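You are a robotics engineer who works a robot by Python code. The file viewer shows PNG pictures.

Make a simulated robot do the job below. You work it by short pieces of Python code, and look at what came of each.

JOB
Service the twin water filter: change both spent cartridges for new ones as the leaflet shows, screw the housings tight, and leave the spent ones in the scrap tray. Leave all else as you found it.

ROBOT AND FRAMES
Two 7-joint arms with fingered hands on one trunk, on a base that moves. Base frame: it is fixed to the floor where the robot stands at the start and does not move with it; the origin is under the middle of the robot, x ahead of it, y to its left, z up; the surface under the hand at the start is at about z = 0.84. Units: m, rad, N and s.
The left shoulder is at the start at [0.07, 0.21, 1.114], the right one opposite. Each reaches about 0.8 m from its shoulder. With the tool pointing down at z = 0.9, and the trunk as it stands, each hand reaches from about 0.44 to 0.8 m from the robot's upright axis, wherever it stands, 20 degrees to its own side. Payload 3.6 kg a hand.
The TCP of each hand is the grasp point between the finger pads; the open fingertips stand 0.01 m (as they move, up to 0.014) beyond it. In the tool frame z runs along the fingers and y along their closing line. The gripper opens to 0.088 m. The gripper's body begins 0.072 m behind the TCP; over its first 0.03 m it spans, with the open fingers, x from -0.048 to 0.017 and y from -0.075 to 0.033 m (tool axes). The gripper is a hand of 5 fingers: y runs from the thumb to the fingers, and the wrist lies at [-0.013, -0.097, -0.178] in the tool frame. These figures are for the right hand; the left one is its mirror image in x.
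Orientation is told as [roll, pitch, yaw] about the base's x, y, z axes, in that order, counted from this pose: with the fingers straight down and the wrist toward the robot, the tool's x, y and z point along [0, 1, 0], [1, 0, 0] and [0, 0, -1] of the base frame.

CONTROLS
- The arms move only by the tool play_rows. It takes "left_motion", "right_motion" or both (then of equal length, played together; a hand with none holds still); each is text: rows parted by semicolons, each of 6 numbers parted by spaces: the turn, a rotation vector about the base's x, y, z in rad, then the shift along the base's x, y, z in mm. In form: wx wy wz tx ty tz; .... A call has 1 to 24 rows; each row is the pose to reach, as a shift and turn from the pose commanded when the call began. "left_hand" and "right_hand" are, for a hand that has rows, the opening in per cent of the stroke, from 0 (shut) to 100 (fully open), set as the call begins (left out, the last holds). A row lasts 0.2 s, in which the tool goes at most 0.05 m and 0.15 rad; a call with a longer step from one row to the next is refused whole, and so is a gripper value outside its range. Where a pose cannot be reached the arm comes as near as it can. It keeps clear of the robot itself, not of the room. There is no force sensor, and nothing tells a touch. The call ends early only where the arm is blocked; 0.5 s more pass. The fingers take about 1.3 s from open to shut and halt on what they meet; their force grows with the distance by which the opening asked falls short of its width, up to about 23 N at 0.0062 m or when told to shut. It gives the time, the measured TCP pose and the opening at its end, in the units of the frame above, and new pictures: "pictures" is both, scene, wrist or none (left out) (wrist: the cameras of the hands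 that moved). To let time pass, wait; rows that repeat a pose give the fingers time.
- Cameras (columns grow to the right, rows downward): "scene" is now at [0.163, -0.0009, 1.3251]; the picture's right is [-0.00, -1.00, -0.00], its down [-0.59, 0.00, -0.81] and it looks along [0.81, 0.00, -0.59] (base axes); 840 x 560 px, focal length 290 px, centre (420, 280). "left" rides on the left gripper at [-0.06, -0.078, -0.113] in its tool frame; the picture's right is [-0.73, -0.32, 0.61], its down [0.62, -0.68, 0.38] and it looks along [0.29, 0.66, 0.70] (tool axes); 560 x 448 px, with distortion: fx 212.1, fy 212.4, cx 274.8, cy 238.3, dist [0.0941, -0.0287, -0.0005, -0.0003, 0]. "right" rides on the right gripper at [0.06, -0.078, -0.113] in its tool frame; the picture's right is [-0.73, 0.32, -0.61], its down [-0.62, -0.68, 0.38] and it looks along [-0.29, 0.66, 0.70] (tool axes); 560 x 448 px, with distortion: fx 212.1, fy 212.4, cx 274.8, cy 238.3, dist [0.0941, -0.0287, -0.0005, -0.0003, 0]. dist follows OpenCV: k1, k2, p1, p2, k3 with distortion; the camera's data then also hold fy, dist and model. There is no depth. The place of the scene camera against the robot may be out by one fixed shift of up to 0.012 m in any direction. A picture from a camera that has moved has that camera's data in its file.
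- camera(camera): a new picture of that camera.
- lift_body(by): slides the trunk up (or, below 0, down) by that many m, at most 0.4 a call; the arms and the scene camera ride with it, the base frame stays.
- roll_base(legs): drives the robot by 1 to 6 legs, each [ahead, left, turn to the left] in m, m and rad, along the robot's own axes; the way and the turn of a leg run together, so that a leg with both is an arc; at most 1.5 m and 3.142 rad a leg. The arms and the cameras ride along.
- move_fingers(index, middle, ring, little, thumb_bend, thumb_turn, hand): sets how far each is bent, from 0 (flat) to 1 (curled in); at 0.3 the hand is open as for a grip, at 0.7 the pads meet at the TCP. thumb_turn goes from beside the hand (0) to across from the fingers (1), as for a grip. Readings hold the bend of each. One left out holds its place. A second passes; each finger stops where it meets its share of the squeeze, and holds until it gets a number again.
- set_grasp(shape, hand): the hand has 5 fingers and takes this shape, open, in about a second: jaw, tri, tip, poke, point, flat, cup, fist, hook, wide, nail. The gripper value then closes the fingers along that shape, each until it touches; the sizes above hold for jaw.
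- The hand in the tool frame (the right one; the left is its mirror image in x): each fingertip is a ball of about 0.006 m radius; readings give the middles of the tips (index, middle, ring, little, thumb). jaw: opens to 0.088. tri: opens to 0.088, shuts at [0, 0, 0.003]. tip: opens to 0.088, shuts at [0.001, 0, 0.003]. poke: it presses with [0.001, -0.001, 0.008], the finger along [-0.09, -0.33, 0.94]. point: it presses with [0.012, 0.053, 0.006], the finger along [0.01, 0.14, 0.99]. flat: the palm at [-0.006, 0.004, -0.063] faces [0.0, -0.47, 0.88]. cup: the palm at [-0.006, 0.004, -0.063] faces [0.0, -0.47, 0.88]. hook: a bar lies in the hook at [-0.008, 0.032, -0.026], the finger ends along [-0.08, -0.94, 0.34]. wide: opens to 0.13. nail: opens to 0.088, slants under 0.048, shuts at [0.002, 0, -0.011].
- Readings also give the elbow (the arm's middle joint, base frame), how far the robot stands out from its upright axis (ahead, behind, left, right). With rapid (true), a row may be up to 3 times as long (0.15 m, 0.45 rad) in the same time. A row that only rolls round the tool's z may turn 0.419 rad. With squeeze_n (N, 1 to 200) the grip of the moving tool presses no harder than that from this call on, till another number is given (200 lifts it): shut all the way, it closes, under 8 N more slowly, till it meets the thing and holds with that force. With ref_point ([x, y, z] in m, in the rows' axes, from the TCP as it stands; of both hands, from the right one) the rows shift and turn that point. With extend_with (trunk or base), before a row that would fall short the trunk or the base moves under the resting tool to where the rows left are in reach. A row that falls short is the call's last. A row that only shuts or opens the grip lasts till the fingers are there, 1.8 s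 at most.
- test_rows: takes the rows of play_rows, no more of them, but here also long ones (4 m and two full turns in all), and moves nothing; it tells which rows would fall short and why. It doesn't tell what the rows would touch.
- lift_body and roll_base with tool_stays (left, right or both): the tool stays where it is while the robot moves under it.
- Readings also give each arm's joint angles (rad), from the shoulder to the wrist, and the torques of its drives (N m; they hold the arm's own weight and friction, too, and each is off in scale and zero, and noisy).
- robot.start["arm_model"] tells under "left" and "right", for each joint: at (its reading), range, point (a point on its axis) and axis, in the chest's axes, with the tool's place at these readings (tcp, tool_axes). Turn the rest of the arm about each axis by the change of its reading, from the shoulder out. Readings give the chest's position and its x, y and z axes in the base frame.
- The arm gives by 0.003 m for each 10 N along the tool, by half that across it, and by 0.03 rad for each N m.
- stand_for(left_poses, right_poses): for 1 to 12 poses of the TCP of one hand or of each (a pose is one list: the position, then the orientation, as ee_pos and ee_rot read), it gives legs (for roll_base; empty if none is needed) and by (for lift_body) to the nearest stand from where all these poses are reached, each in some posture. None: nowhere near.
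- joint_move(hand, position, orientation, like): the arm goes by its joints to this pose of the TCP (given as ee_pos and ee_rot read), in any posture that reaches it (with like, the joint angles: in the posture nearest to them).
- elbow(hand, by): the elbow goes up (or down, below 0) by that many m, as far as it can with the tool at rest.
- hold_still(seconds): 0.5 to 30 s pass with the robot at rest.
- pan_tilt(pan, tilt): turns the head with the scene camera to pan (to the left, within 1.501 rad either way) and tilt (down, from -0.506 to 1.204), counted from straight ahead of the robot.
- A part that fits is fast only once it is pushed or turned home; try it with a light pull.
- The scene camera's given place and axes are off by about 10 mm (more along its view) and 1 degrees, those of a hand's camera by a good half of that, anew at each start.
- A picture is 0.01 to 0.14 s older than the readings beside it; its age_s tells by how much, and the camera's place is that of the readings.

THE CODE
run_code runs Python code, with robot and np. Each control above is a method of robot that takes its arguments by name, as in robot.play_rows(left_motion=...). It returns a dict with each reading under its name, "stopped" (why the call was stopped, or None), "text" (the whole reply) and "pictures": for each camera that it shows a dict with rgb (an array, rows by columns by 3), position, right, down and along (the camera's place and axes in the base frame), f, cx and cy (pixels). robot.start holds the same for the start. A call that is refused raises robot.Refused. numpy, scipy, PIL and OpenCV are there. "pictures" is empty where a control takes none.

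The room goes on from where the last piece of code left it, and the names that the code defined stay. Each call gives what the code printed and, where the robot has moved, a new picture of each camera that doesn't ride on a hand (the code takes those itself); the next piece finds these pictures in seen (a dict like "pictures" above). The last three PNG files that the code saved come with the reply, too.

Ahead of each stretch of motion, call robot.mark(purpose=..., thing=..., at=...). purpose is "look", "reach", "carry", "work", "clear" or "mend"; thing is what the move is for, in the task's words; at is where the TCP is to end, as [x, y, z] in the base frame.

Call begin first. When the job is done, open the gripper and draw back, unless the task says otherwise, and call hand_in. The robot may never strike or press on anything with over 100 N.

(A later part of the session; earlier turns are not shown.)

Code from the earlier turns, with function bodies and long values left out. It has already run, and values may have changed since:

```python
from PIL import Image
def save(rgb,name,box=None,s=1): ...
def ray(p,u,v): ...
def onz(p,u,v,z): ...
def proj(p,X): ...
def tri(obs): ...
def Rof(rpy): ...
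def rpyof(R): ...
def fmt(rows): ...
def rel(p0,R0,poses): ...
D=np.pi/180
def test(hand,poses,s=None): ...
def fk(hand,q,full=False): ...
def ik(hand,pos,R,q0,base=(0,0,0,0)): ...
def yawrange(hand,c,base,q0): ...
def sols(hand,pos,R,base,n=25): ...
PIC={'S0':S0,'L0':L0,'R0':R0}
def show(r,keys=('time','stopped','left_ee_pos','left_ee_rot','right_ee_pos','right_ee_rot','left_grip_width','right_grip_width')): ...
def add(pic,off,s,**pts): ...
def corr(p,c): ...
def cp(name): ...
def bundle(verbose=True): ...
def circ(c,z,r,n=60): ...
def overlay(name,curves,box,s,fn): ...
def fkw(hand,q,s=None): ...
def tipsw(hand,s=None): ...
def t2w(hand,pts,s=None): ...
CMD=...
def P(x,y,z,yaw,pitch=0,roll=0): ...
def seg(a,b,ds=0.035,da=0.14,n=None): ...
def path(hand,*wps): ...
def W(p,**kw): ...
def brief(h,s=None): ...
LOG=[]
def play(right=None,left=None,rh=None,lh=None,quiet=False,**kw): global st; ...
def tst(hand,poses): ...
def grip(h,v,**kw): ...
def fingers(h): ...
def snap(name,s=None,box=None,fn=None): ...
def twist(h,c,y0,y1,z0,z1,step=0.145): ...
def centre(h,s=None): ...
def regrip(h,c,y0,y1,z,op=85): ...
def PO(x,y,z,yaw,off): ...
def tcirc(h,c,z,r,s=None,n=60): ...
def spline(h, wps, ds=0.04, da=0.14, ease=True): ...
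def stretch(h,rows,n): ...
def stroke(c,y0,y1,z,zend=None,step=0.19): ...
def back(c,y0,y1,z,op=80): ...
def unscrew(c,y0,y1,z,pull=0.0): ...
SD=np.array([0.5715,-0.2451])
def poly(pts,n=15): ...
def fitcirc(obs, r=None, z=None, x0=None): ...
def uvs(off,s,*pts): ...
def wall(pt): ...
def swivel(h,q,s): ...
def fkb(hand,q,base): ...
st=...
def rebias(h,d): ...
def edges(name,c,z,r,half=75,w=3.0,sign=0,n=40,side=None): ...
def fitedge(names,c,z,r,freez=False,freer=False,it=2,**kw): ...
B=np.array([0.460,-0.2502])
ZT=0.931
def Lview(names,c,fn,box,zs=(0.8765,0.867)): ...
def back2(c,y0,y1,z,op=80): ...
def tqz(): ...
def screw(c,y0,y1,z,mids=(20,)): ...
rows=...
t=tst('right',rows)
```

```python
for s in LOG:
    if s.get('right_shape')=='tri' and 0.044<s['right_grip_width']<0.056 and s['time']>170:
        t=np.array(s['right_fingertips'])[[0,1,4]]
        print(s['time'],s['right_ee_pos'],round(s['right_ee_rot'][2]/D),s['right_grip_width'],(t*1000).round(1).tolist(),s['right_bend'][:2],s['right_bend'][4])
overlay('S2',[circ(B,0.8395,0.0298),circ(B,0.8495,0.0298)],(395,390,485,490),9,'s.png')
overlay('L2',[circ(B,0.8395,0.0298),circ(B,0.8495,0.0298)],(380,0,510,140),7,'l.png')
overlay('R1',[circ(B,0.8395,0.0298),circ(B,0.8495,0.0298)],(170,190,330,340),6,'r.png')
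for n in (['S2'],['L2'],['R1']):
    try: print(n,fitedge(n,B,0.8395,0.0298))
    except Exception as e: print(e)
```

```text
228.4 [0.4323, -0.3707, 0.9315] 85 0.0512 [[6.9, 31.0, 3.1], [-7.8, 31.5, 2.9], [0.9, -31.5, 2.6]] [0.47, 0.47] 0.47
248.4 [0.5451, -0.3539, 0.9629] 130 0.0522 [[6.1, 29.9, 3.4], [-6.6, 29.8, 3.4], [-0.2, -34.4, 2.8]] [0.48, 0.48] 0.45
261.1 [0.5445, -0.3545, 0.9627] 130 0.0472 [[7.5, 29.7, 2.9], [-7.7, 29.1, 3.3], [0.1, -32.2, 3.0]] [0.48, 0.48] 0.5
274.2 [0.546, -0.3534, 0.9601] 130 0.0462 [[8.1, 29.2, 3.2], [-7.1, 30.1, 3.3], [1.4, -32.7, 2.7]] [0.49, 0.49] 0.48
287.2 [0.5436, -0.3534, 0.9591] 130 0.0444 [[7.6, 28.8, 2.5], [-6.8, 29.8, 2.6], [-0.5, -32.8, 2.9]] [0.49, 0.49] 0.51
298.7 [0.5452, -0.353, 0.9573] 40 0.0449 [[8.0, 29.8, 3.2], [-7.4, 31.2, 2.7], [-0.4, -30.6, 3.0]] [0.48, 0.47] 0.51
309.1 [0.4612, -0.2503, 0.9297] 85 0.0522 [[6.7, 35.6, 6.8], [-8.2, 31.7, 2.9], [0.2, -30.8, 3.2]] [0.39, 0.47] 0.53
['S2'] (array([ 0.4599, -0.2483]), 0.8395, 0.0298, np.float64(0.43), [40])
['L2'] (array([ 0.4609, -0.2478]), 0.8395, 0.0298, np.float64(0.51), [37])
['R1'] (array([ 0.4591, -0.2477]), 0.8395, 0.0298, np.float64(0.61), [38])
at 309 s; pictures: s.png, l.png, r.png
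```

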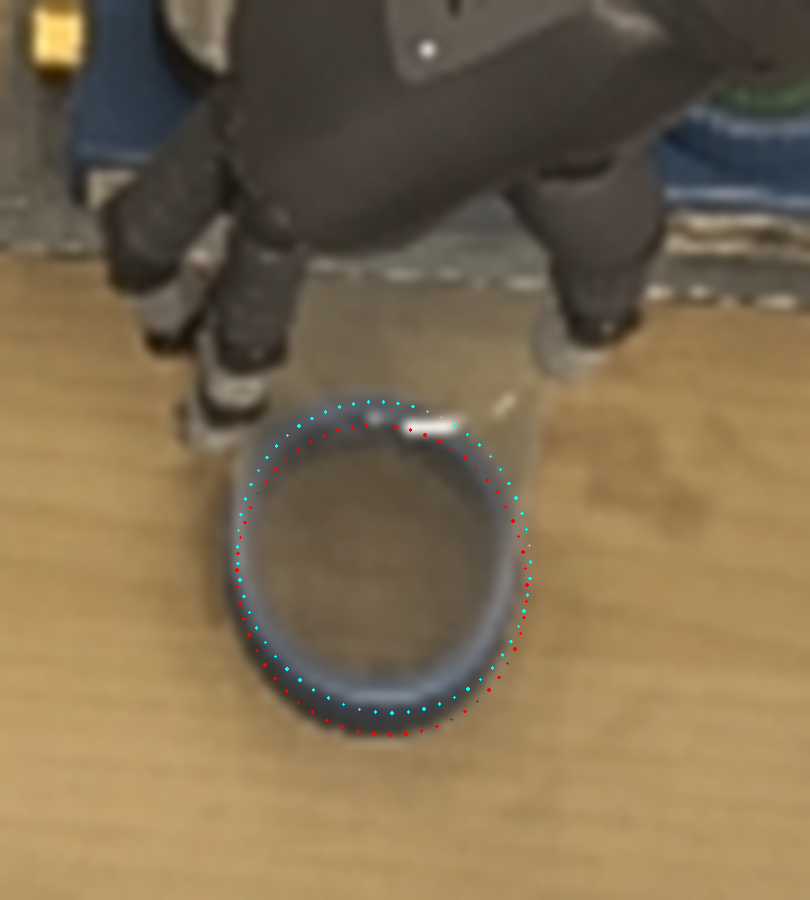

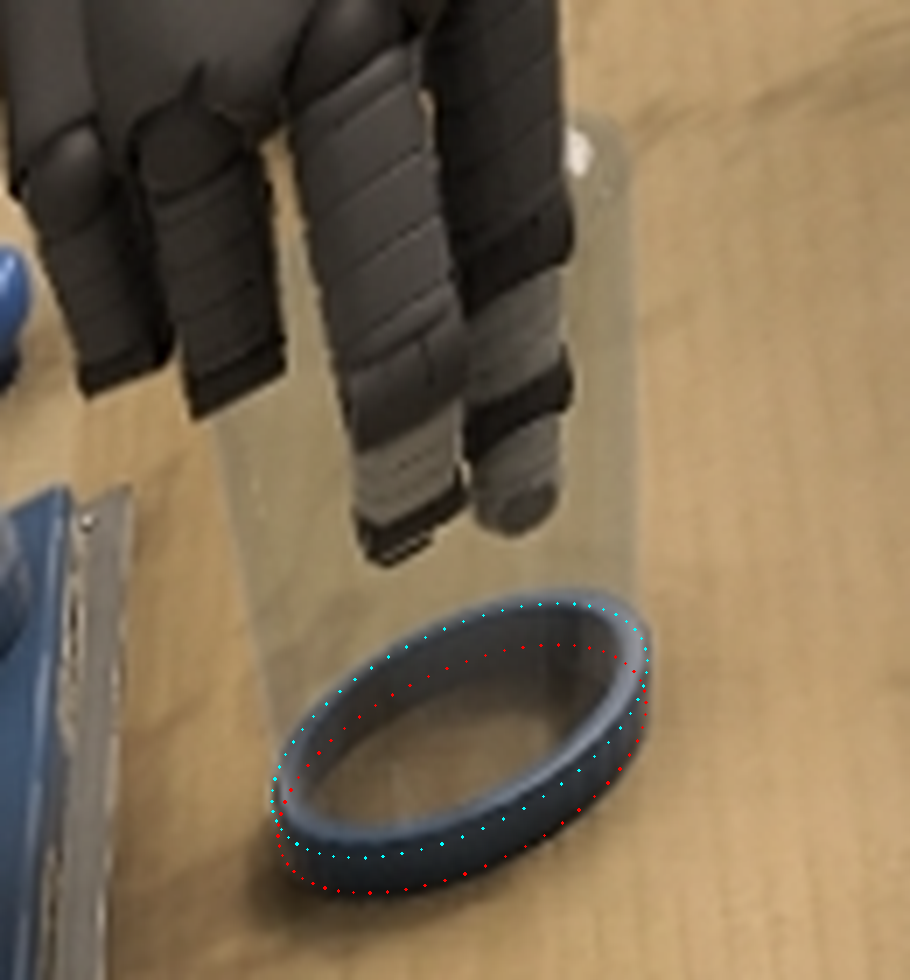

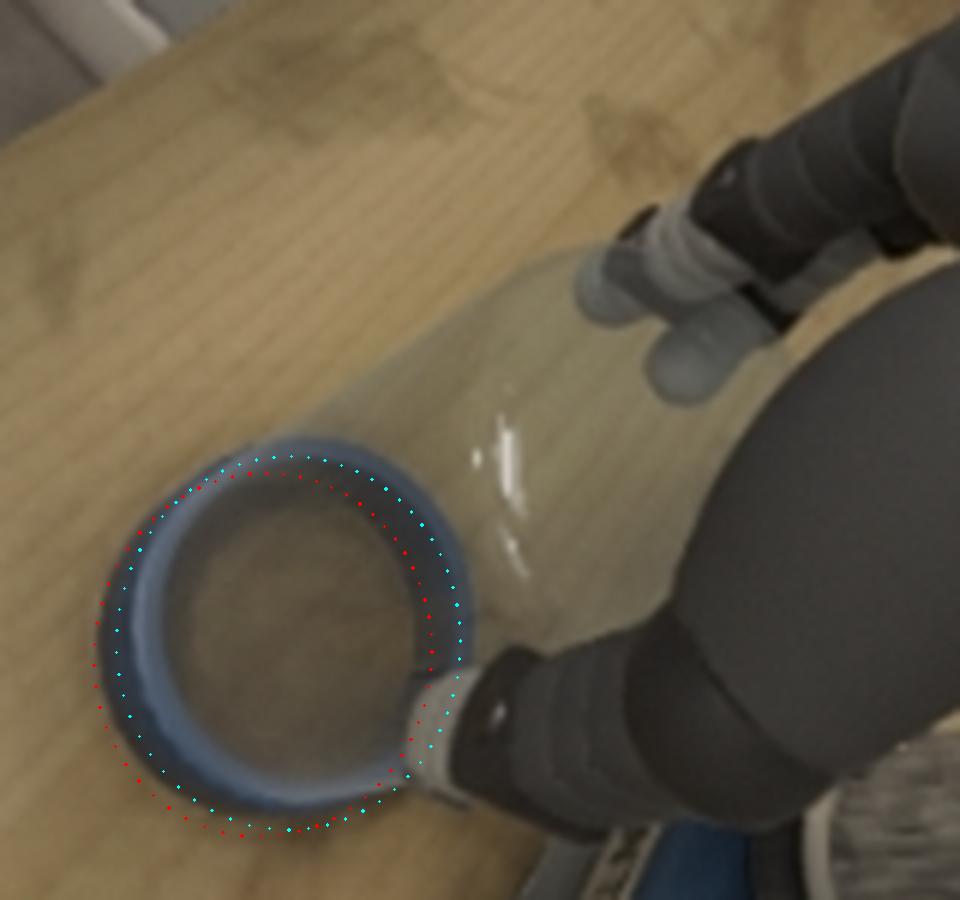

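```python
for s in LOG:
    if s.get('right_shape')=='tri' and s['time']>20 and (s['right_grip_width']>0.07 or s['time']>295 or s['time']<170):
        t=np.array(s['right_fingertips'])[[0,1,4]]
        print(s['time'],s['right_ee_pos'],round(s['right_ee_rot'][2]/D),s['right_grip_width'],(t*1000).round(1).tolist(),s['right_bend'][:2],s['right_bend'][4])
save(PIC['L2']['rgb'],'l.png',(330,0,520,190),5)
```

```text
[0.0, -31.3, 2.3]] [0.46, 0.47] 0.53
110.7 [0.5708, -0.2463, 0.9599] 25 0.0435 [[7.2, 32.2, 2.2], [-8.6, 31.1, 2.7], [1.3, -30.7, 2.9]] [0.47, 0.47] 0.55
113.4 [0.5719, -0.2449, 0.9606] 135 0.0431 [[7.4, 29.4, 3.3], [-7.5, 29.7, 2.6], [-0.6, -31.3, 2.6]] [0.48, 0.48] 0.55
114.8 [0.5718, -0.2468, 0.96] 135 0.0704 [[6.8, 41.0, 3.2], [-6.2, 40.8, 3.4], [-0.4, -42.2, 2.0]] [0.38, 0.38] 0.39
117.9 [0.572, -0.2447, 0.9602] -85 0.07 [[6.8, 41.0, 3.2], [-6.2, 40.8, 3.4], [-0.4, -42.2, 2.0]] [0.38, 0.38] 0.39
119.5 [0.5722, -0.2444, 0.9599] -85 0.0449 [[7.5, 31.3, 3.1], [-5.9, 31.5, 3.3], [-0.5, -32.1, 3.1]] [0.47, 0.47] 0.53
122.4 [0.5706, -0.2447, 0.9619] 25 0.0435 [[7.5, 31.3, 3.1], [-7.4, 31.1, 3.6], [1.4, -30.9, 2.7]] [0.47, 0.47] 0.55
125.2 [0.5719, -0.2453, 0.9624] 135 0.0434 [[7.5, 30.9, 3.6], [-7.4, 31.1, 3.6], [0.2, -31.1, 2.5]] [0.48, 0.48] 0.55
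126.7 [0.5723, -0.2452, 0.9627] 135 0.0699 [[8.1, 40.5, 2.5], [-7.4, 40.5, 3.1], [-0.9, -42.3, 1.9]] [0.38, 0.38] 0.39
129.8 [0.5721, -0.2458, 0.9629] -85 0.0702 [[8.1, 40.5, 2.5], [-7.4, 40.5, 3.1], [-0.9, -42.3, 1.9]] [0.38, 0.38] 0.39
131.4 [0.5728, -0.245, 0.9633] -85 0.0452 [[6.9, 30.2, 3.6], [-8.0, 30.4, 2.2], [0.0, -31.9, 3.1]] [0.48, 0.48] 0.52
134.2 [0.5717, -0.2449, 0.9641] 25 0.0432 [[8.0, 30.1, 3.9], [-7.2, 30.5, 2.9], [-0.5, -30.8, 3.2]] [0.48, 0.47] 0.55
137.0 [0.572, -0.2449, 0.9666] 135 0.0427 [[8.0, 30.1, 3.9], [-6.4, 31.4, 4.3], [-0.5, -30.8, 3.2]] [0.48, 0.48] 0.55
137.8 [0.5723, -0.2467, 0.9646] 135 0.0547 [[8.0, 33.8, 3.0], [-6.9, 32.8, 4.2], [0.6, -33.6, 3.1]] [0.45, 0.45] 0.45
141.0 [0.5724, -0.2464, 0.9647] -85 0.0721 [[6.8, 40.6, 4.2], [-7.1, 42.1, 4.5], [-0.9, -41.8, 3.3]] [0.38, 0.37] 0.38
142.8 [0.5719, -0.2458, 0.9658] -85 0.0451 [[8.1, 29.5, 4.0], [-7.2, 30.8, 3.3], [-0.1, -31.5, 3.4]] [0.48, 0.48] 0.51
145.7 [0.572, -0.2464, 0.9656] 25 0.0435 [[8.5, 30.9, 2.4], [-8.2, 29.5, 2.7], [-0.1, -32.4, 3.3]] [0.47, 0.48] 0.53
148.4 [0.5722, -0.2452, 0.9698] 135 0.0435 [[7.2, 30.0, 3.2], [-6.7, 29.4, 3.3], [-2.5, -30.1, 2.8]] [0.48, 0.48] 0.53
149.4 [0.5719, -0.2461, 0.9801] 134 0.0435 [[7.2, 30.0, 3.2], [-6.7, 29.4, 3.3], [-1.2, -31.1, 2.8]] [0.48, 0.48] 0.53
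151.0 [0.5723, -0.2449, 1.0289] 95 0.0435 [[7.2, 30.0, 3.2], [-6.6, 29.4, 3.5], [1.6, -31.6, 2.7]] [0.48, 0.48] 0.53
154.5 [0.4611, -0.2502, 0.9318] 70 0.0433 [[7.2, 30.0, 3.2], [-6.6, 29.4, 3.5], [-0.7, -32.1, 2.6]] [0.48, 0.48] 0.53
156.5 [0.4613, -0.2499, 0.9314] 70 0.0756 [[7.1, 42.2, 3.8], [-6.7, 44.2, 4.2], [0.2, -44.3, 3.1]] [0.36, 0.36] 0.36
158.8 [0.5202, -0.4198, 1.0229] 30 0.0756 [[7.1, 42.2, 3.8], [-6.7, 44.2, 4.2], [0.2, -44.3, 2.1]] [0.36, 0.36] 0.36
162.8 [0.5201, -0.4201, 1.0229] 30 0.0756 [[7.1, 42.2, 3.8], [-6.7, 44.2, 4.2], [0.2, -44.3, 2.1]] [0.36, 0.36] 0.36
164.0 [0.5202, -0.4203, 1.0228] 30 0.0756 [[7.1, 42.2, 3.8], [-6.7, 44.2, 4.2], [0.2, -44.3, 2.1]] [0.36, 0.36] 0.36
166.6 [0.5201, -0.4202, 1.0229] 30 0.0756 [[7.1, 42.2, 3.8], [-6.7, 44.2, 4.2], [0.2, -44.3, 2.1]] [0.36, 0.36] 0.36
167.8 [0.5201, -0.4203, 1.0229] 30 0.0756 [[7.1, 42.2, 3.8], [-6.7, 44.2, 4.2], [0.2, -44.3, 2.1]] [0.36, 0.36] 0.36
170.9 [0.5201, -0.4202, 1.023] 30 0.0756 [[7.1, 42.2, 3.8], [-6.7, 44.2, 4.2], [0.2, -44.3, 2.1]] [0.36, 0.36] 0.36
172.3 [0.5201, -0.4202, 1.0229] 30 0.0756 [[7.1, 42.2, 3.8], [-6.7, 44.2, 4.2], [0.2, -44.3, 2.1]] [0.36, 0.36] 0.36
173.5 [0.5201, -0.4202, 1.0229] 30 0.0756 [[7.1, 42.2, 3.8], [-6.7, 44.2, 4.2], [0.2, -44.3, 2.1]] [0.36, 0.36] 0.36
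175.8 [0.5202, -0.4198, 1.023] 30 0.0756 [[7.1, 42.2, 3.8], [-6.7, 44.2, 4.2], [0.2, -44.3, 2.1]] [0.36, 0.36] 0.36
179.0 [0.4928, -0.5505, 1.0232] 30 0.0756 [[7.1, 42.2, 3.8], [-6.7, 44.2, 4.2], [0.2, -44.3, 2.1]] [0.36, 0.36] 0.36
180.3 [0.4927, -0.5509, 1.0231] 30 0.0756 [[7.1, 42.2, 3.8], [-6.7, 44.2, 4.2], [0.2, -44.3, 2.1]] [0.36, 0.36] 0.36
182.5 [0.4927, -0.5509, 1.0231] 30 0.0756 [[7.1, 42.2, 3.8], [-6.7, 44.2, 4.2], [0.2, -44.3, 2.1]] [0.36, 0.36] 0.36
183.7 [0.4932, -0.551, 1.0236] 30 0.0756 [[7.1, 42.2, 3.8], [-6.7, 44.2, 4.2], [0.2, -44.3, 2.1]] [0.36, 0.36] 0.36
187.5 [0.4928, -0.5511, 1.024] 30 0.0756 [[7.1, 42.2, 3.8], [-6.7, 44.2, 4.2], [0.2, -44.3, 2.1]] [0.36, 0.36] 0.36
188.6 [0.4926, -0.5512, 1.0241] 30 0.0756 [[7.1, 42.2, 3.8], [-6.7, 44.2, 4.2], [0.2, -44.3, 2.1]] [0.36, 0.36] 0.36
190.4 [0.4927, -0.5511, 1.024] 30 0.0756 [[7.1, 42.2, 3.8], [-6.7, 44.2, 4.2], [0.2, -44.3, 2.1]] [0.36, 0.36] 0.36
193.1 [0.492, -0.5498, 1.0235] 30 0.0756 [[7.1, 42.2, 3.8], [-6.7, 44.2, 4.2], [0.2, -44.3, 2.1]] [0.36, 0.36] 0.36
194.7 [0.4921, -0.5498, 1.0237] 30 0.0756 [[7.1, 42.2, 3.8], [-6.7, 44.2, 4.2], [0.2, -44.3, 2.1]] [0.36, 0.36] 0.36
196.0 [0.4921, -0.5498, 1.0237] 30 0.0756 [[7.1, 42.2, 3.8], [-6.7, 44.2, 4.2], [0.2, -44.3, 2.1]] [0.36, 0.36] 0.36
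198.0 [0.4921, -0.5498, 1.0237] 30 0.0756 [[7.1, 42.2, 3.8], [-6.7, 44.2, 4.2], [0.2, -44.3, 2.1]] [0.36, 0.36] 0.36
202.8 [0.4925, -0.5512, 1.0236] 30 0.0756 [[7.1, 42.2, 3.8], [-6.7, 44.2, 4.2], [0.2, -44.3, 2.1]] [0.36, 0.36] 0.36
204.0 [0.4926, -0.5513, 1.0235] 30 0.0756 [[7.1, 42.2, 3.8], [-6.7, 44.2, 4.2], [0.2, -44.3, 2.1]] [0.36, 0.36] 0.36
204.9 [0.4922, -0.5513, 1.0237] 30 0.0756 [[7.1, 42.2, 3.8], [-6.7, 44.2, 4.2], [0.2, -44.3, 2.1]] [0.36, 0.36] 0.36
206.1 [0.4925, -0.5513, 1.0236] 30 0.0756 [[7.1, 42.2, 3.8], [-6.7, 44.2, 4.2], [0.2, -44.3, 2.1]] [0.36, 0.36] 0.36
208.8 [0.4926, -0.5506, 1.0234] 30 0.0756 [[7.1, 42.2, 3.8], [-6.7, 44.2, 4.2], [0.2, -44.3, 2.1]] [0.36, 0.36] 0.36
210.1 [0.4925, -0.5506, 1.0234] 30 0.0756 [[7.1, 42.2, 3.8], [-6.7, 44.2, 4.2], [0.2, -44.3, 2.1]] [0.36, 0.36] 0.36
211.9 [0.4926, -0.5508, 1.0234] 30 0.0756 [[7.1, 42.2, 3.8], [-6.7, 44.2, 4.2], [0.2, -44.3, 2.1]] [0.36, 0.36] 0.36
215.7 [0.4921, -0.5519, 1.0248] 30 0.0756 [[7.1, 42.2, 3.8], [-6.7, 44.2, 4.2], [0.2, -44.3, 2.1]] [0.36, 0.36] 0.36
217.1 [0.4921, -0.552, 1.0246] 30 0.0756 [[7.1, 42.2, 3.8], [-6.7, 44.2, 4.2], [0.2, -44.3, 2.1]] [0.36, 0.36] 0.36
218.1 [0.4909, -0.5507, 1.0225] 30 0.0756 [[7.1, 42.2, 3.8], [-6.7, 44.2, 4.2], [0.2, -44.3, 2.1]] [0.36, 0.36] 0.36
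219.3 [0.4923, -0.5504, 1.0231] 30 0.0756 [[7.1, 42.2, 3.8], [-6.7, 44.2, 4.2], [0.2, -44.3, 2.1]] [0.36, 0.36] 0.36
222.5 [0.4931, -0.5505, 1.0231] 30 0.0756 [[7.1, 42.2, 3.8], [-6.7, 44.2, 4.2], [0.2, -44.3, 2.1]] [0.36, 0.36] 0.36
225.4 [0.4318, -0.3701, 0.971] 85 0.078 [[7.3, 45.3, 4.9], [-6.7, 44.2, 4.2], [0.1, -45.5, 1.6]] [0.34, 0.35] 0.35
226.6 [0.4322, -0.3706, 0.9315] 85 0.078 [[7.3, 45.3, 4.9], [-6.7, 44.2, 4.2], [0.1, -45.5, 1.6]] [0.34, 0.35] 0.35
242.4 [0.5445, -0.3543, 0.9643] -85 0.0716 [[8.3, 40.3, 3.4], [-6.5, 42.2, 3.3], [-0.2, -42.1, 2.2]] [0.38, 0.37] 0.38
245.0 [0.5447, -0.3543, 0.9628] 40 0.0713 [[8.3, 40.3, 3.4], [-6.5, 42.2, 3.3], [0.0, -41.2, 2.7]] [0.38, 0.37] 0.38
247.0 [0.5452, -0.3537, 0.963] 130 0.0713 [[8.3, 40.3, 3.4], [-6.5, 42.2, 3.3], [0.0, -41.2, 2.7]] [0.38, 0.37] 0.38
268.3 [0.5433, -0.3539, 0.9591] -85 0.0722 [[6.7, 41.1, 4.1], [-7.6, 40.8, 4.8], [0.4, -41.9, 2.8]] [0.38, 0.38] 0.37
270.5 [0.5444, -0.3517, 0.9609] 40 0.072 [[6.7, 41.1, 4.1], [-7.6, 40.8, 4.8], [0.4, -41.9, 2.8]] [0.38, 0.38] 0.37
272.4 [0.5448, -0.3516, 0.9605] 130 0.072 [[6.7, 41.1, 4.1], [-7.6, 40.8, 4.8], [0.4, -41.9, 2.8]] [0.38, 0.38] 0.37
297.1 [0.5451, -0.3541, 0.9561] 40 0.0689 [[8.4, 41.0, 2.7], [-7.3, 41.5, 3.1], [0.5, -42.2, 2.7]] [0.38, 0.38] 0.39
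298.7 [0.5452, -0.353, 0.9573] 40 0.0449 [[8.0, 29.8, 3.2], [-7.4, 31.2, 2.7], [-0.4, -30.6, 3.0]] [0.48, 0.47] 0.51
300.0 [0.5446, -0.3532, 0.956] 20 0.0428 [[9.8, 29.1, 4.5], [-7.4, 31.2, 2.7], [-2.5, -30.6, 3.2]] [0.48, 0.47] 0.52
301.6 [0.545, -0.3456, 0.9559] 2 0.0387 [[9.5, 27.1, 2.9], [-7.3, 32.6, 3.4], [9.8, -24.5, 2.8]] [0.51, 0.46] 0.55
303.6 [0.5446, -0.3533, 0.9569] 0 0.0789 [[7.6, 41.8, 4.9], [-6.7, 44.7, 3.7], [1.8, -45.6, 2.1]] [0.35, 0.34] 0.36
307.1 [0.4609, -0.251, 0.929] 85 0.0788 [[7.6, 41.8, 4.9], [-6.7, 44.7, 3.7], [1.8, -45.6, 2.1]] [0.35, 0.34] 0.36
309.1 [0.4612, -0.2503, 0.9297] 85 0.0522 [[6.7, 35.6, 6.8], [-8.2, 31.7, 2.9], [0.2, -30.8, 3.2]] [0.39, 0.47] 0.53
at 309 s; pictures: l.png
```

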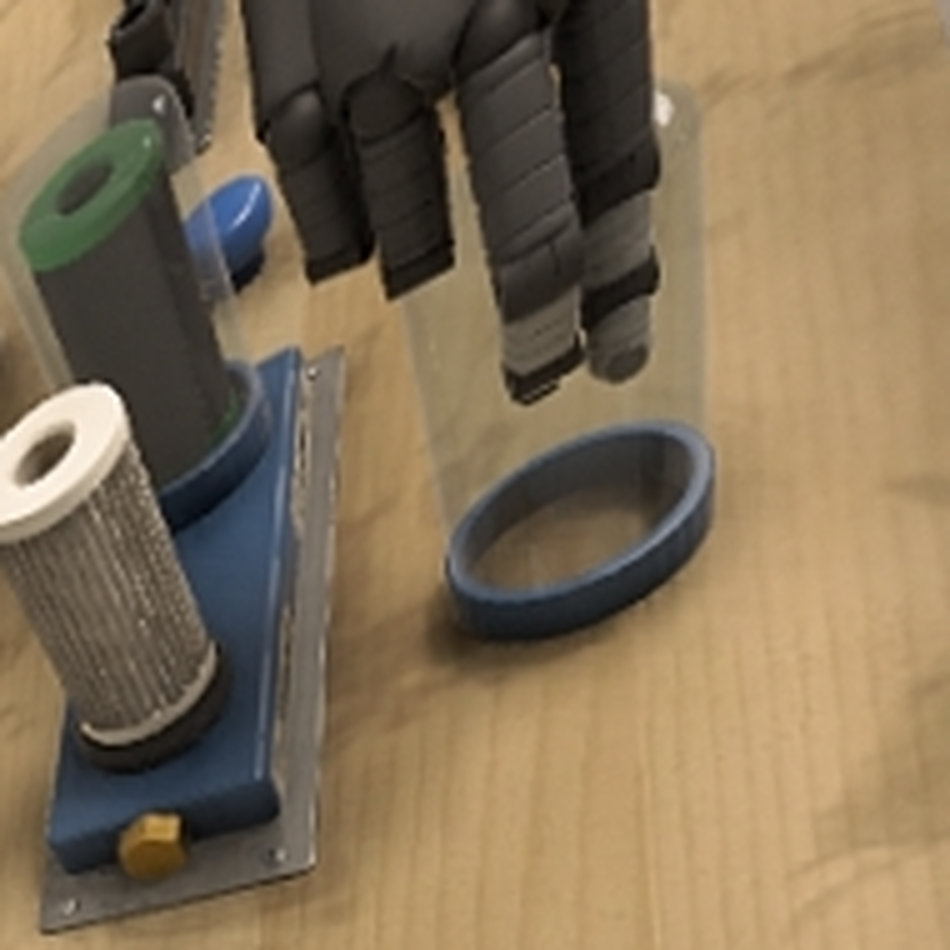

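```python
r=robot.camera(camera='right')
print({k:r.get(k) for k in ('time','right_ee_pos','right_ee_rot','right_grip_width','right_fingertips','right_bend','right_joint torques')})
save(r['pictures']['right']['rgb'],'r.png',(170,190,330,340),6)
```

```text
{'time': None, 'right_ee_pos': None, 'right_ee_rot': None, 'right_grip_width': None, 'right_fingertips': None, 'right_bend': None, 'right_joint torques': None}
at 309 s; pictures: r.png
```

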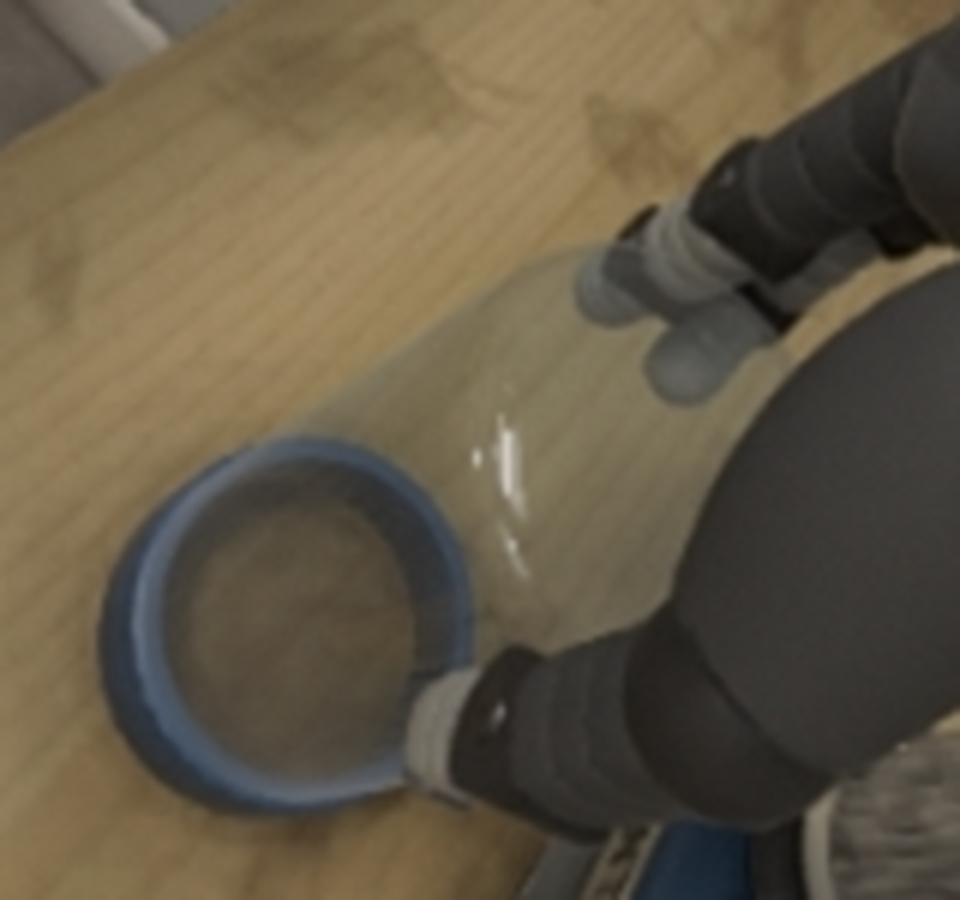

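```python
ZT2=0.9297
robot.mark(purpose='carry',thing='sediment housing',at=[0.5725,-0.246,0.964])
rows=spline('right',[(B[0],B[1],0.98,85),(0.473,-0.2495,1.05,92),(0.52,-0.248,1.075,98),(0.5735,-0.247,1.066,100)])
t=tst('right',rows);print(len(rows),t)
if t.startswith('every'):
    ok=play(right=rows);centre('right');fingers('right')
snap('R3');snap('L3');snap('S3')
zb=0.8395+st['right_ee_pos'][2]-ZT2;print(zb)
cur=[circ(SD,zb,0.0298),circ(SD,0.966,0.0215)]
overlay('S3',cur,(385,310,465,410),9,'s.png')
overlay('L3',cur,(290,30,400,160),8,'l.png')
overlay('R3',cur,(170,230,290,350),8,'r.png')
```

```text
7 every row is in reach
t 311.3 right stopped: None pos [0.574, -0.2462, 1.0663] rot [  0.2  -0.2 100. ] err mm [0.5 0.8 0.3] rerr [ 0.1  0.2 -0. ] w 0.0522
  grip centre tool [10.3  1.7] r 34.1 world [ 0.5636 -0.2463  1.0633] tip z [0.0068 0.0032 0.0032]
  tips [[0.0067, 0.0356, 0.0068], [-0.0068, 0.0312, 0.0032], [-0.0206, -0.005, -0.0544], [-0.0314, -0.005, -0.0595], [0.0002, -0.0308, 0.0032]] bend [0.39, 0.47, 1.0, 1.0, 0.53, 1.0] 
  q [1.695, 0.459, -1.662, 1.393, 2.25, -1.211, -1.087] tq [15.36, -0.08, 5.19, 0.54, 0.42, 0.22, 0.02]
0.9761000000000002
at 311 s; pictures: scene, s.png, l.png, r.png
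```

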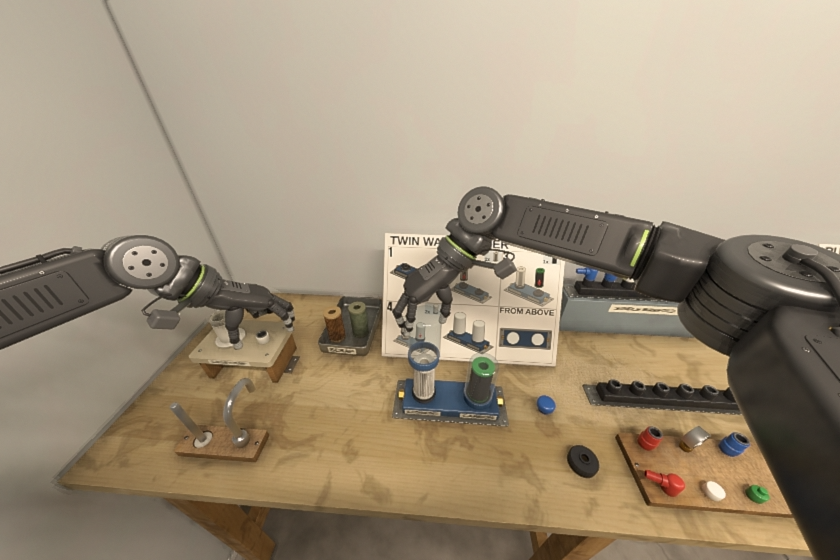

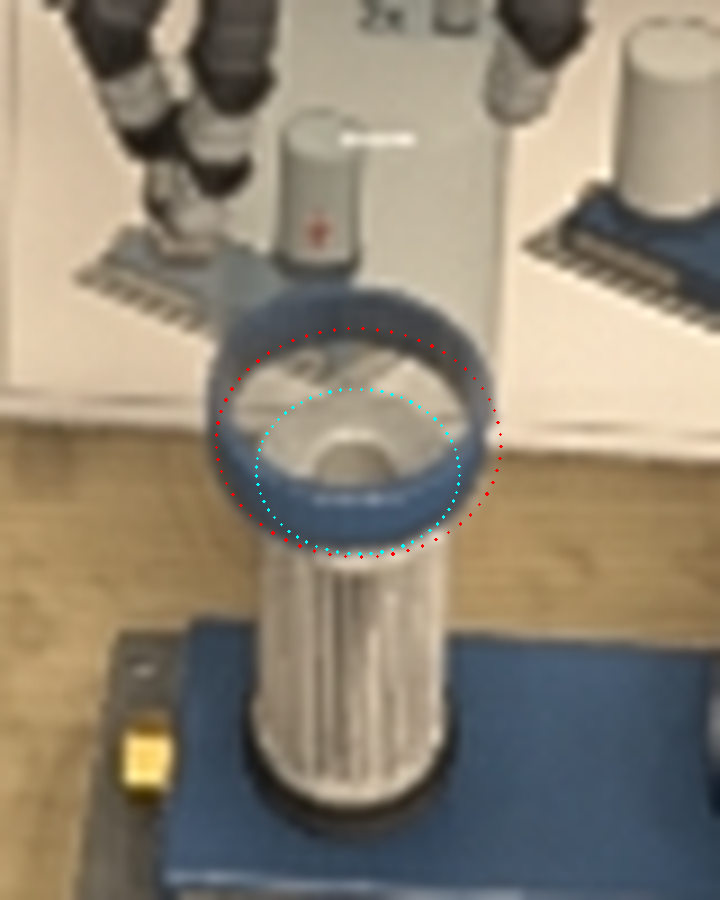

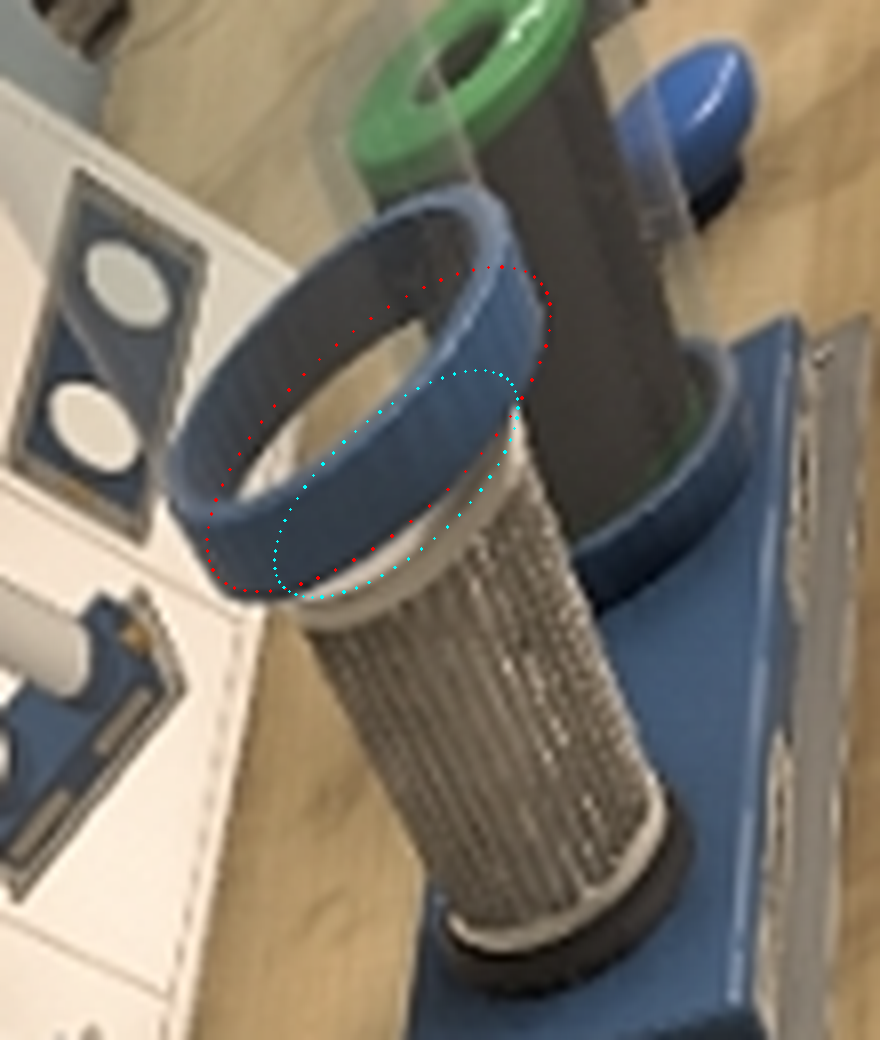

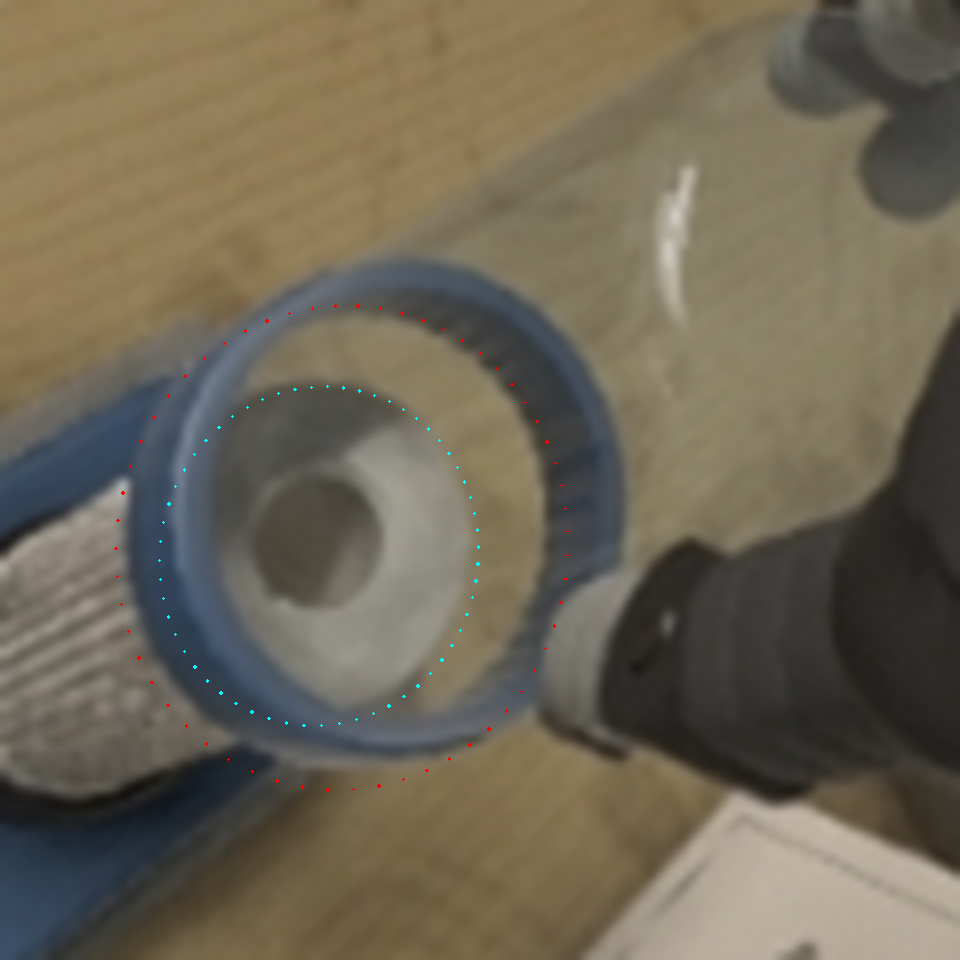

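```python
for n in (['S3'],['L3'],['R3']):
    print(n,'collar',fitedge(n,(0.5715,-0.243),zb,0.0298,half=70))
print(fitedge(['S3','L3','R3'],(0.5715,-0.243),zb,0.0298,freez=True,half=70))
# cartridge top
print('cart R hole',fitedge(['R3'],SD,0.966,0.0083,half=178,w=2))
print('cart R hole free r',fitedge(['R3'],SD,0.966,0.0083,half=178,w=2,freer=True))
print('cart R far',fitedge(['R3'],SD,0.966,0.021,side=(100,260),w=2))
print('cart L before',fitedge(['L1'],SD,0.966,0.021,side=(100,260),w=2))
print('cart S before',fitedge(['S1'],SD,0.966,0.021,side=(100,260),w=2))
print('boss',[fitedge([n],SD,0.867,0.0243,half=70,w=2) for n in ('S3','L3')])
Image.fromarray(np.hstack([np.array(Image.fromarray(PIC[n]['rgb'].astype('uint8')).crop((170,190,330,340)).resize((640,600),Image.LANCZOS)) for n in ('R1','R3')])).save('r.png')
```

```text
['S3'] collar (array([ 0.573, -0.243]), 0.9761, 0.0298, np.float64(0.15), [40])
['L3'] collar (array([ 0.572 , -0.2424]), 0.9761, 0.0298, np.float64(1.02), [40])
['R3'] collar (array([ 0.5711, -0.2431]), 0.9761, 0.0298, np.float64(1.14), [35])
(array([ 0.572, -0.243]), np.float64(0.9759), 0.0298, np.float64(0.97), [40, 40, 35])
cart R hole (array([ 0.5701, -0.2453]), 0.966, 0.0083, np.float64(0.27), [40])
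cart R hole free r (array([ 0.5701, -0.2453]), 0.966, np.float64(0.0085), np.float64(0.19), [40])
cart R far (array([ 0.5699, -0.2447]), 0.966, 0.021, np.float64(0.21), [40])
cart L before (array([ 0.5721, -0.2454]), 0.966, 0.021, np.float64(0.12), [40])
cart S before (array([ 0.5725, -0.2446]), 0.966, 0.021, np.float64(0.41), [37])
boss [(array([ 0.5722, -0.2422]), 0.867, 0.0243, np.float64(0.79), [30]), (array([ 0.5725, -0.2418]), 0.867, 0.0243, np.float64(0.12), [40])]
at 311 s; pictures: r.png
```

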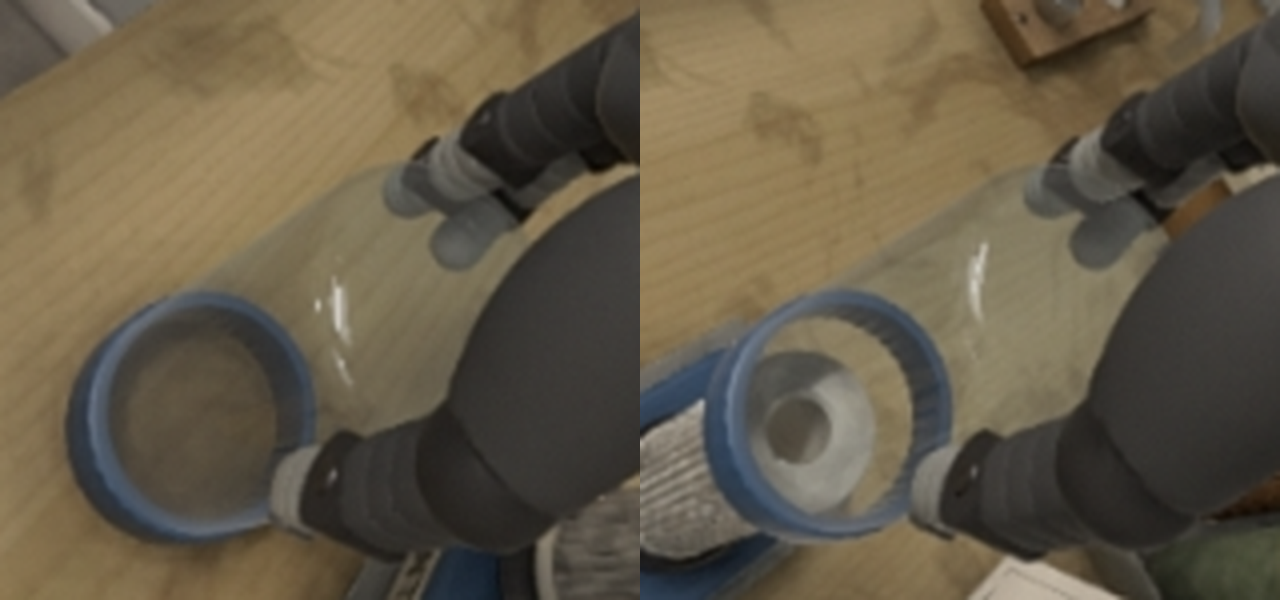

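```python
off=(0.0014,0.0030);cs=np.array([0.5714,-0.2458])
zy=[(1.0635,100),(1.058,101),(1.048,105),(1.034,111),(1.018,118),(1.002,124),(0.991,127)]
rows=[PO(cs[0],cs[1],z,y,off) for z,y in zy]
print([r[0].round(4) for r in rows]);t=tst('right',rows);print(t)
if t.startswith('every'):
    ok=play(right=rows);fingers('right')
snap('R4');snap('L4');snap('S4')
zb=0.8395+st['right_ee_pos'][2]-ZT2;print(zb)
cur=[circ(SD,zb,0.0298),circ(SD,0.877,0.0243)]
overlay('S4',cur,(385,330,465,420),9,'s.png')
overlay('L4',cur,(300,60,410,180),8,'l.png')
overlay('R4',cur,(170,230,290,350),8,'r.png')
for n in (['S4'],['L4'],['R4']):
    print(n,'collar',fitedge(n,SD,zb,0.0298,half=70))
```

```text
[array([ 0.5733, -0.2485,  1.0635]), array([ 0.5733, -0.2485,  1.058 ]), array([ 0.5735, -0.2483,  1.048 ]), array([ 0.5738, -0.2481,  1.034 ]), array([ 0.574 , -0.2478,  1.018 ]), array([ 0.5742, -0.2475,  1.002 ]), array([ 0.5743, -0.2474,  0.991 ])]
every row is in reach
t 313.2 right stopped: None pos [0.575, -0.2474, 0.9909] rot [ 1.000e-01 -2.000e-01  1.269e+02] err mm [ 0.7 -0.  -0.1] rerr [ 0.1  0.2 -0.1] w 0.051
  tips [[0.0067, 0.0356, 0.0068], [-0.0068, 0.0312, 0.0032], [-0.0208, -0.0033, -0.0551], [-0.0308, -0.0037, -0.0589], [0.0002, -0.0308, 0.0032]] bend [0.39, 0.47, 1.0, 1.0, 0.55, 1.0] 
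  q [1.59, 0.281, -1.768, 1.121, 2.327, -1.424, -1.653] tq [16.11, -0.83, 4.72, -0.03, 0.58, -0.08, -0.04]
0.9007000000000001
['S4'] collar (array([ 0.567 , -0.2431]), 0.9007, 0.0298, np.float64(0.88), [38])
['L4'] collar (array([ 0.5719, -0.2429]), 0.9007, 0.0298, np.float64(1.23), [34])
['R4'] collar (array([ 0.5696, -0.2445]), 0.9007, 0.0298, np.float64(0.85), [34])
at 313 s; pictures: scene, s.png, l.png, r.png
```

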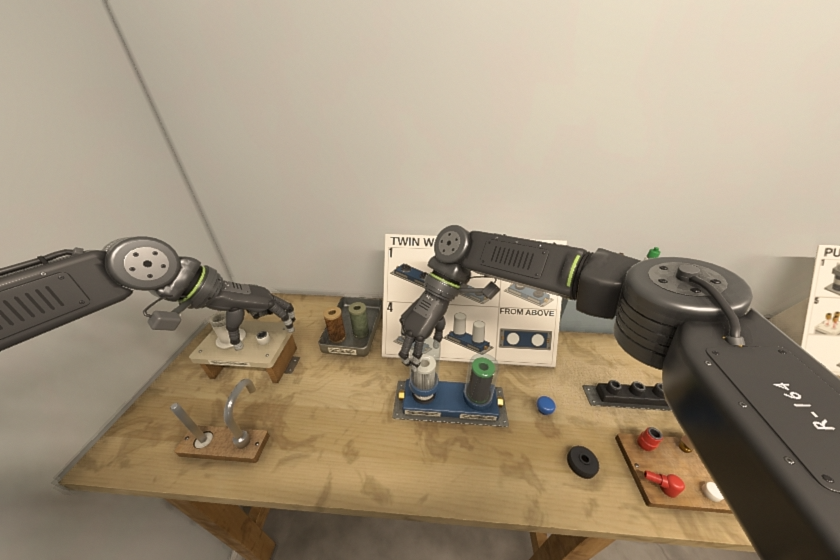

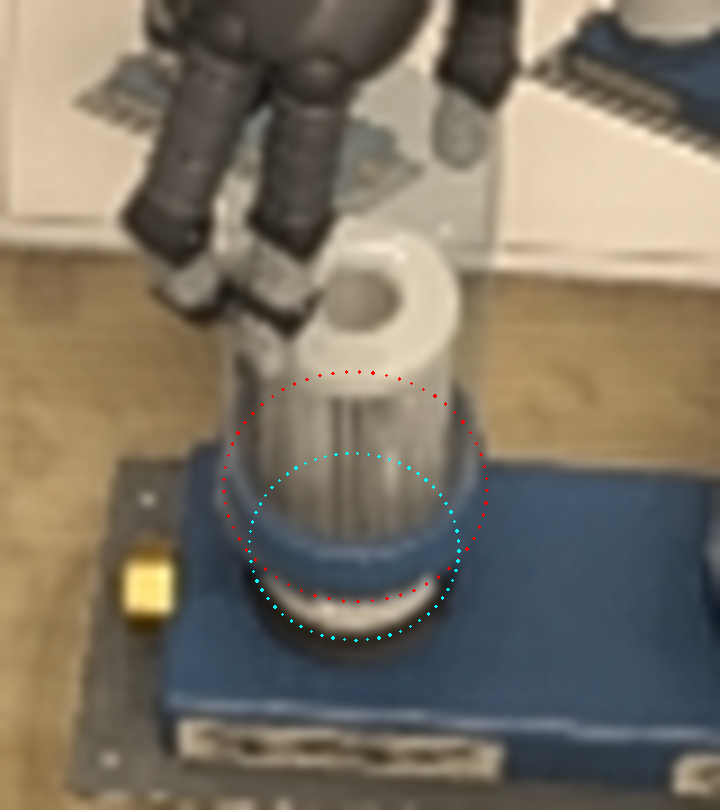

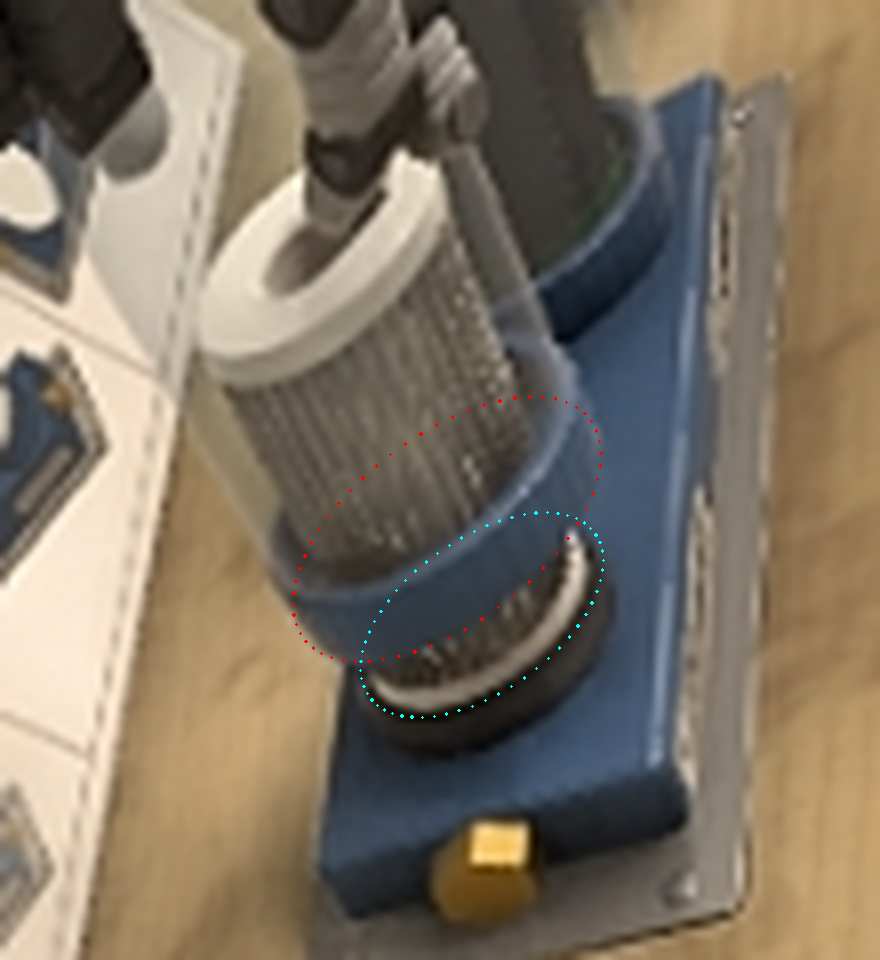

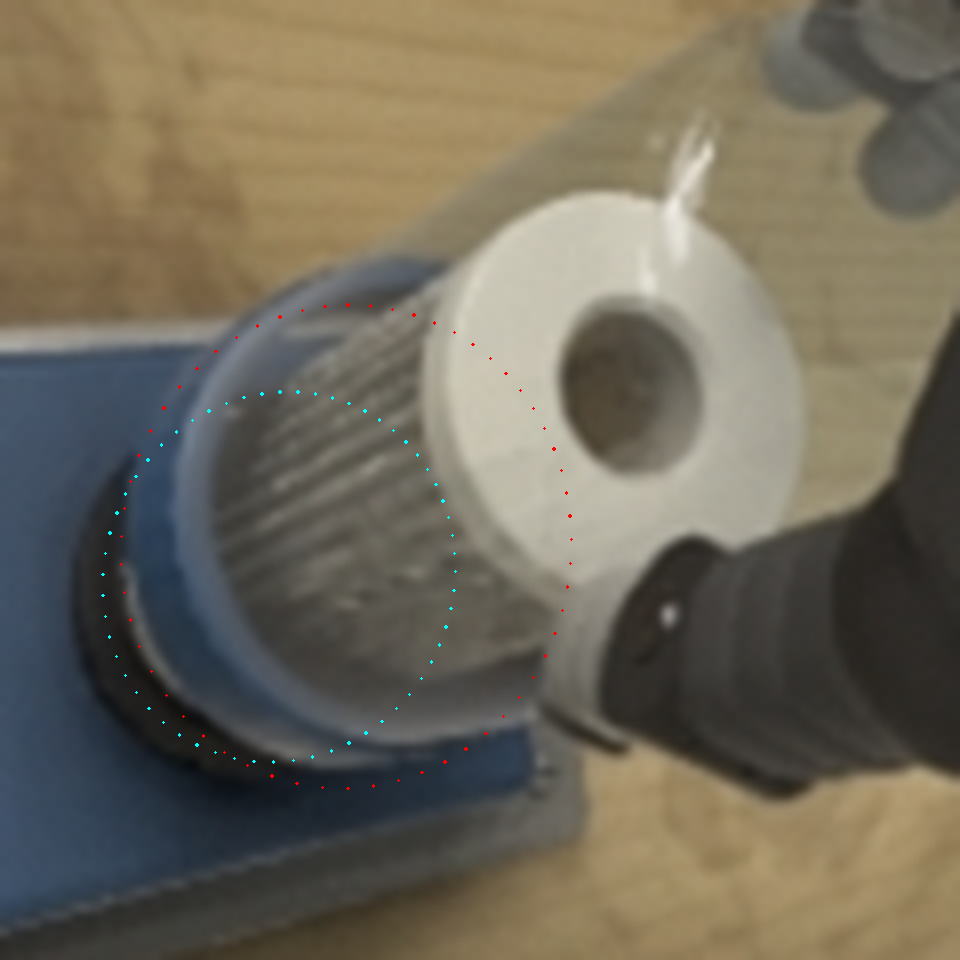

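```python
print('R4 hole',fitedge(['R4'],SD,0.966,0.0085,half=178,w=2.5))
print('R4 top',fitedge(['R4'],SD,0.966,0.021,side=(100,260),w=2.5))
print('R3 collar top inner/outer')
zb3=0.9761
for z,r,side,sg in [(zb3+0.0125,0.0298,(110,250),0),(zb3,0.0298,(-60,20),0),(zb3,0.025,(130,230),0)]:
    print(z,r,side,fitedge(['R3'],(0.5711,-0.243),z,r,side=side,w=2.5,sign=sg))
for n in ('S4','L4','R4'):
    for sd in ((-70,70),(-70,0),(0,70)):
        try: print(n,'boss',sd,fitedge([n],SD,0.867,0.0243,side=sd,w=2,sign=1))
        except Exception as e: print(e)
cA=np.array([0.5721,-0.2440])
cur=[circ(cA,zb,0.0298),circ(cA,zb+0.0125,0.0298),circ(SD,0.867,0.0243)]
overlay('S4',cur,(400,365,450,415),16,'s.png')
overlay('L4',cur,(325,90,390,165),13,'l.png')
overlay('R4',cur,(170,250,260,340),11,'r.png')
```

```text
R4 hole (array([ 0.5702, -0.2457]), 0.966, 0.0085, np.float64(0.49), [40])
R4 top (array([ 0.5702, -0.2446]), 0.966, 0.021, np.float64(0.54), [39])
R3 collar top inner/outer
0.9885999999999999 0.0298 (110, 250) (array([ 0.572 , -0.2417]), 0.9886, 0.0298, np.float64(0.68), [37])
0.9761 0.0298 (-60, 20) (array([ 0.5703, -0.2429]), 0.9761, 0.0298, np.float64(0.52), [39])
0.9761 0.025 (130, 230) (array([ 0.5703, -0.2416]), 0.9761, 0.025, np.float64(0.11), [40])
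S4 boss (-70, 70) (array([ 0.5721, -0.2432]), 0.867, 0.0243, np.float64(0.55), [40])
S4 boss (-70, 0) (array([ 0.571 , -0.2437]), 0.867, 0.0243, np.float64(0.08), [40])
S4 boss (0, 70) (array([ 0.5731, -0.2452]), 0.867, 0.0243, np.float64(0.63), [40])
L4 boss (-70, 70) (array([ 0.5724, -0.2418]), 0.867, 0.0243, np.float64(0.18), [40])
L4 boss (-70, 0) (array([ 0.5728, -0.2421]), 0.867, 0.0243, np.float64(0.16), [40])
L4 boss (0, 70) (array([ 0.5723, -0.2418]), 0.867, 0.0243, np.float64(0.14), [40])
R4 boss (-70, 70) (array([ 0.5713, -0.2463]), 0.867, 0.0243, np.float64(0.44), [34])
R4 boss (-70, 0) (array([ 0.5703, -0.2458]), 0.867, 0.0243, np.float64(0.2), [40])
R4 boss (0, 70) (array([ 0.5728, -0.2457]), 0.867, 0.0243, np.float64(0.2), [28])
at 313 s; pictures: s.png, l.png, r.png
```

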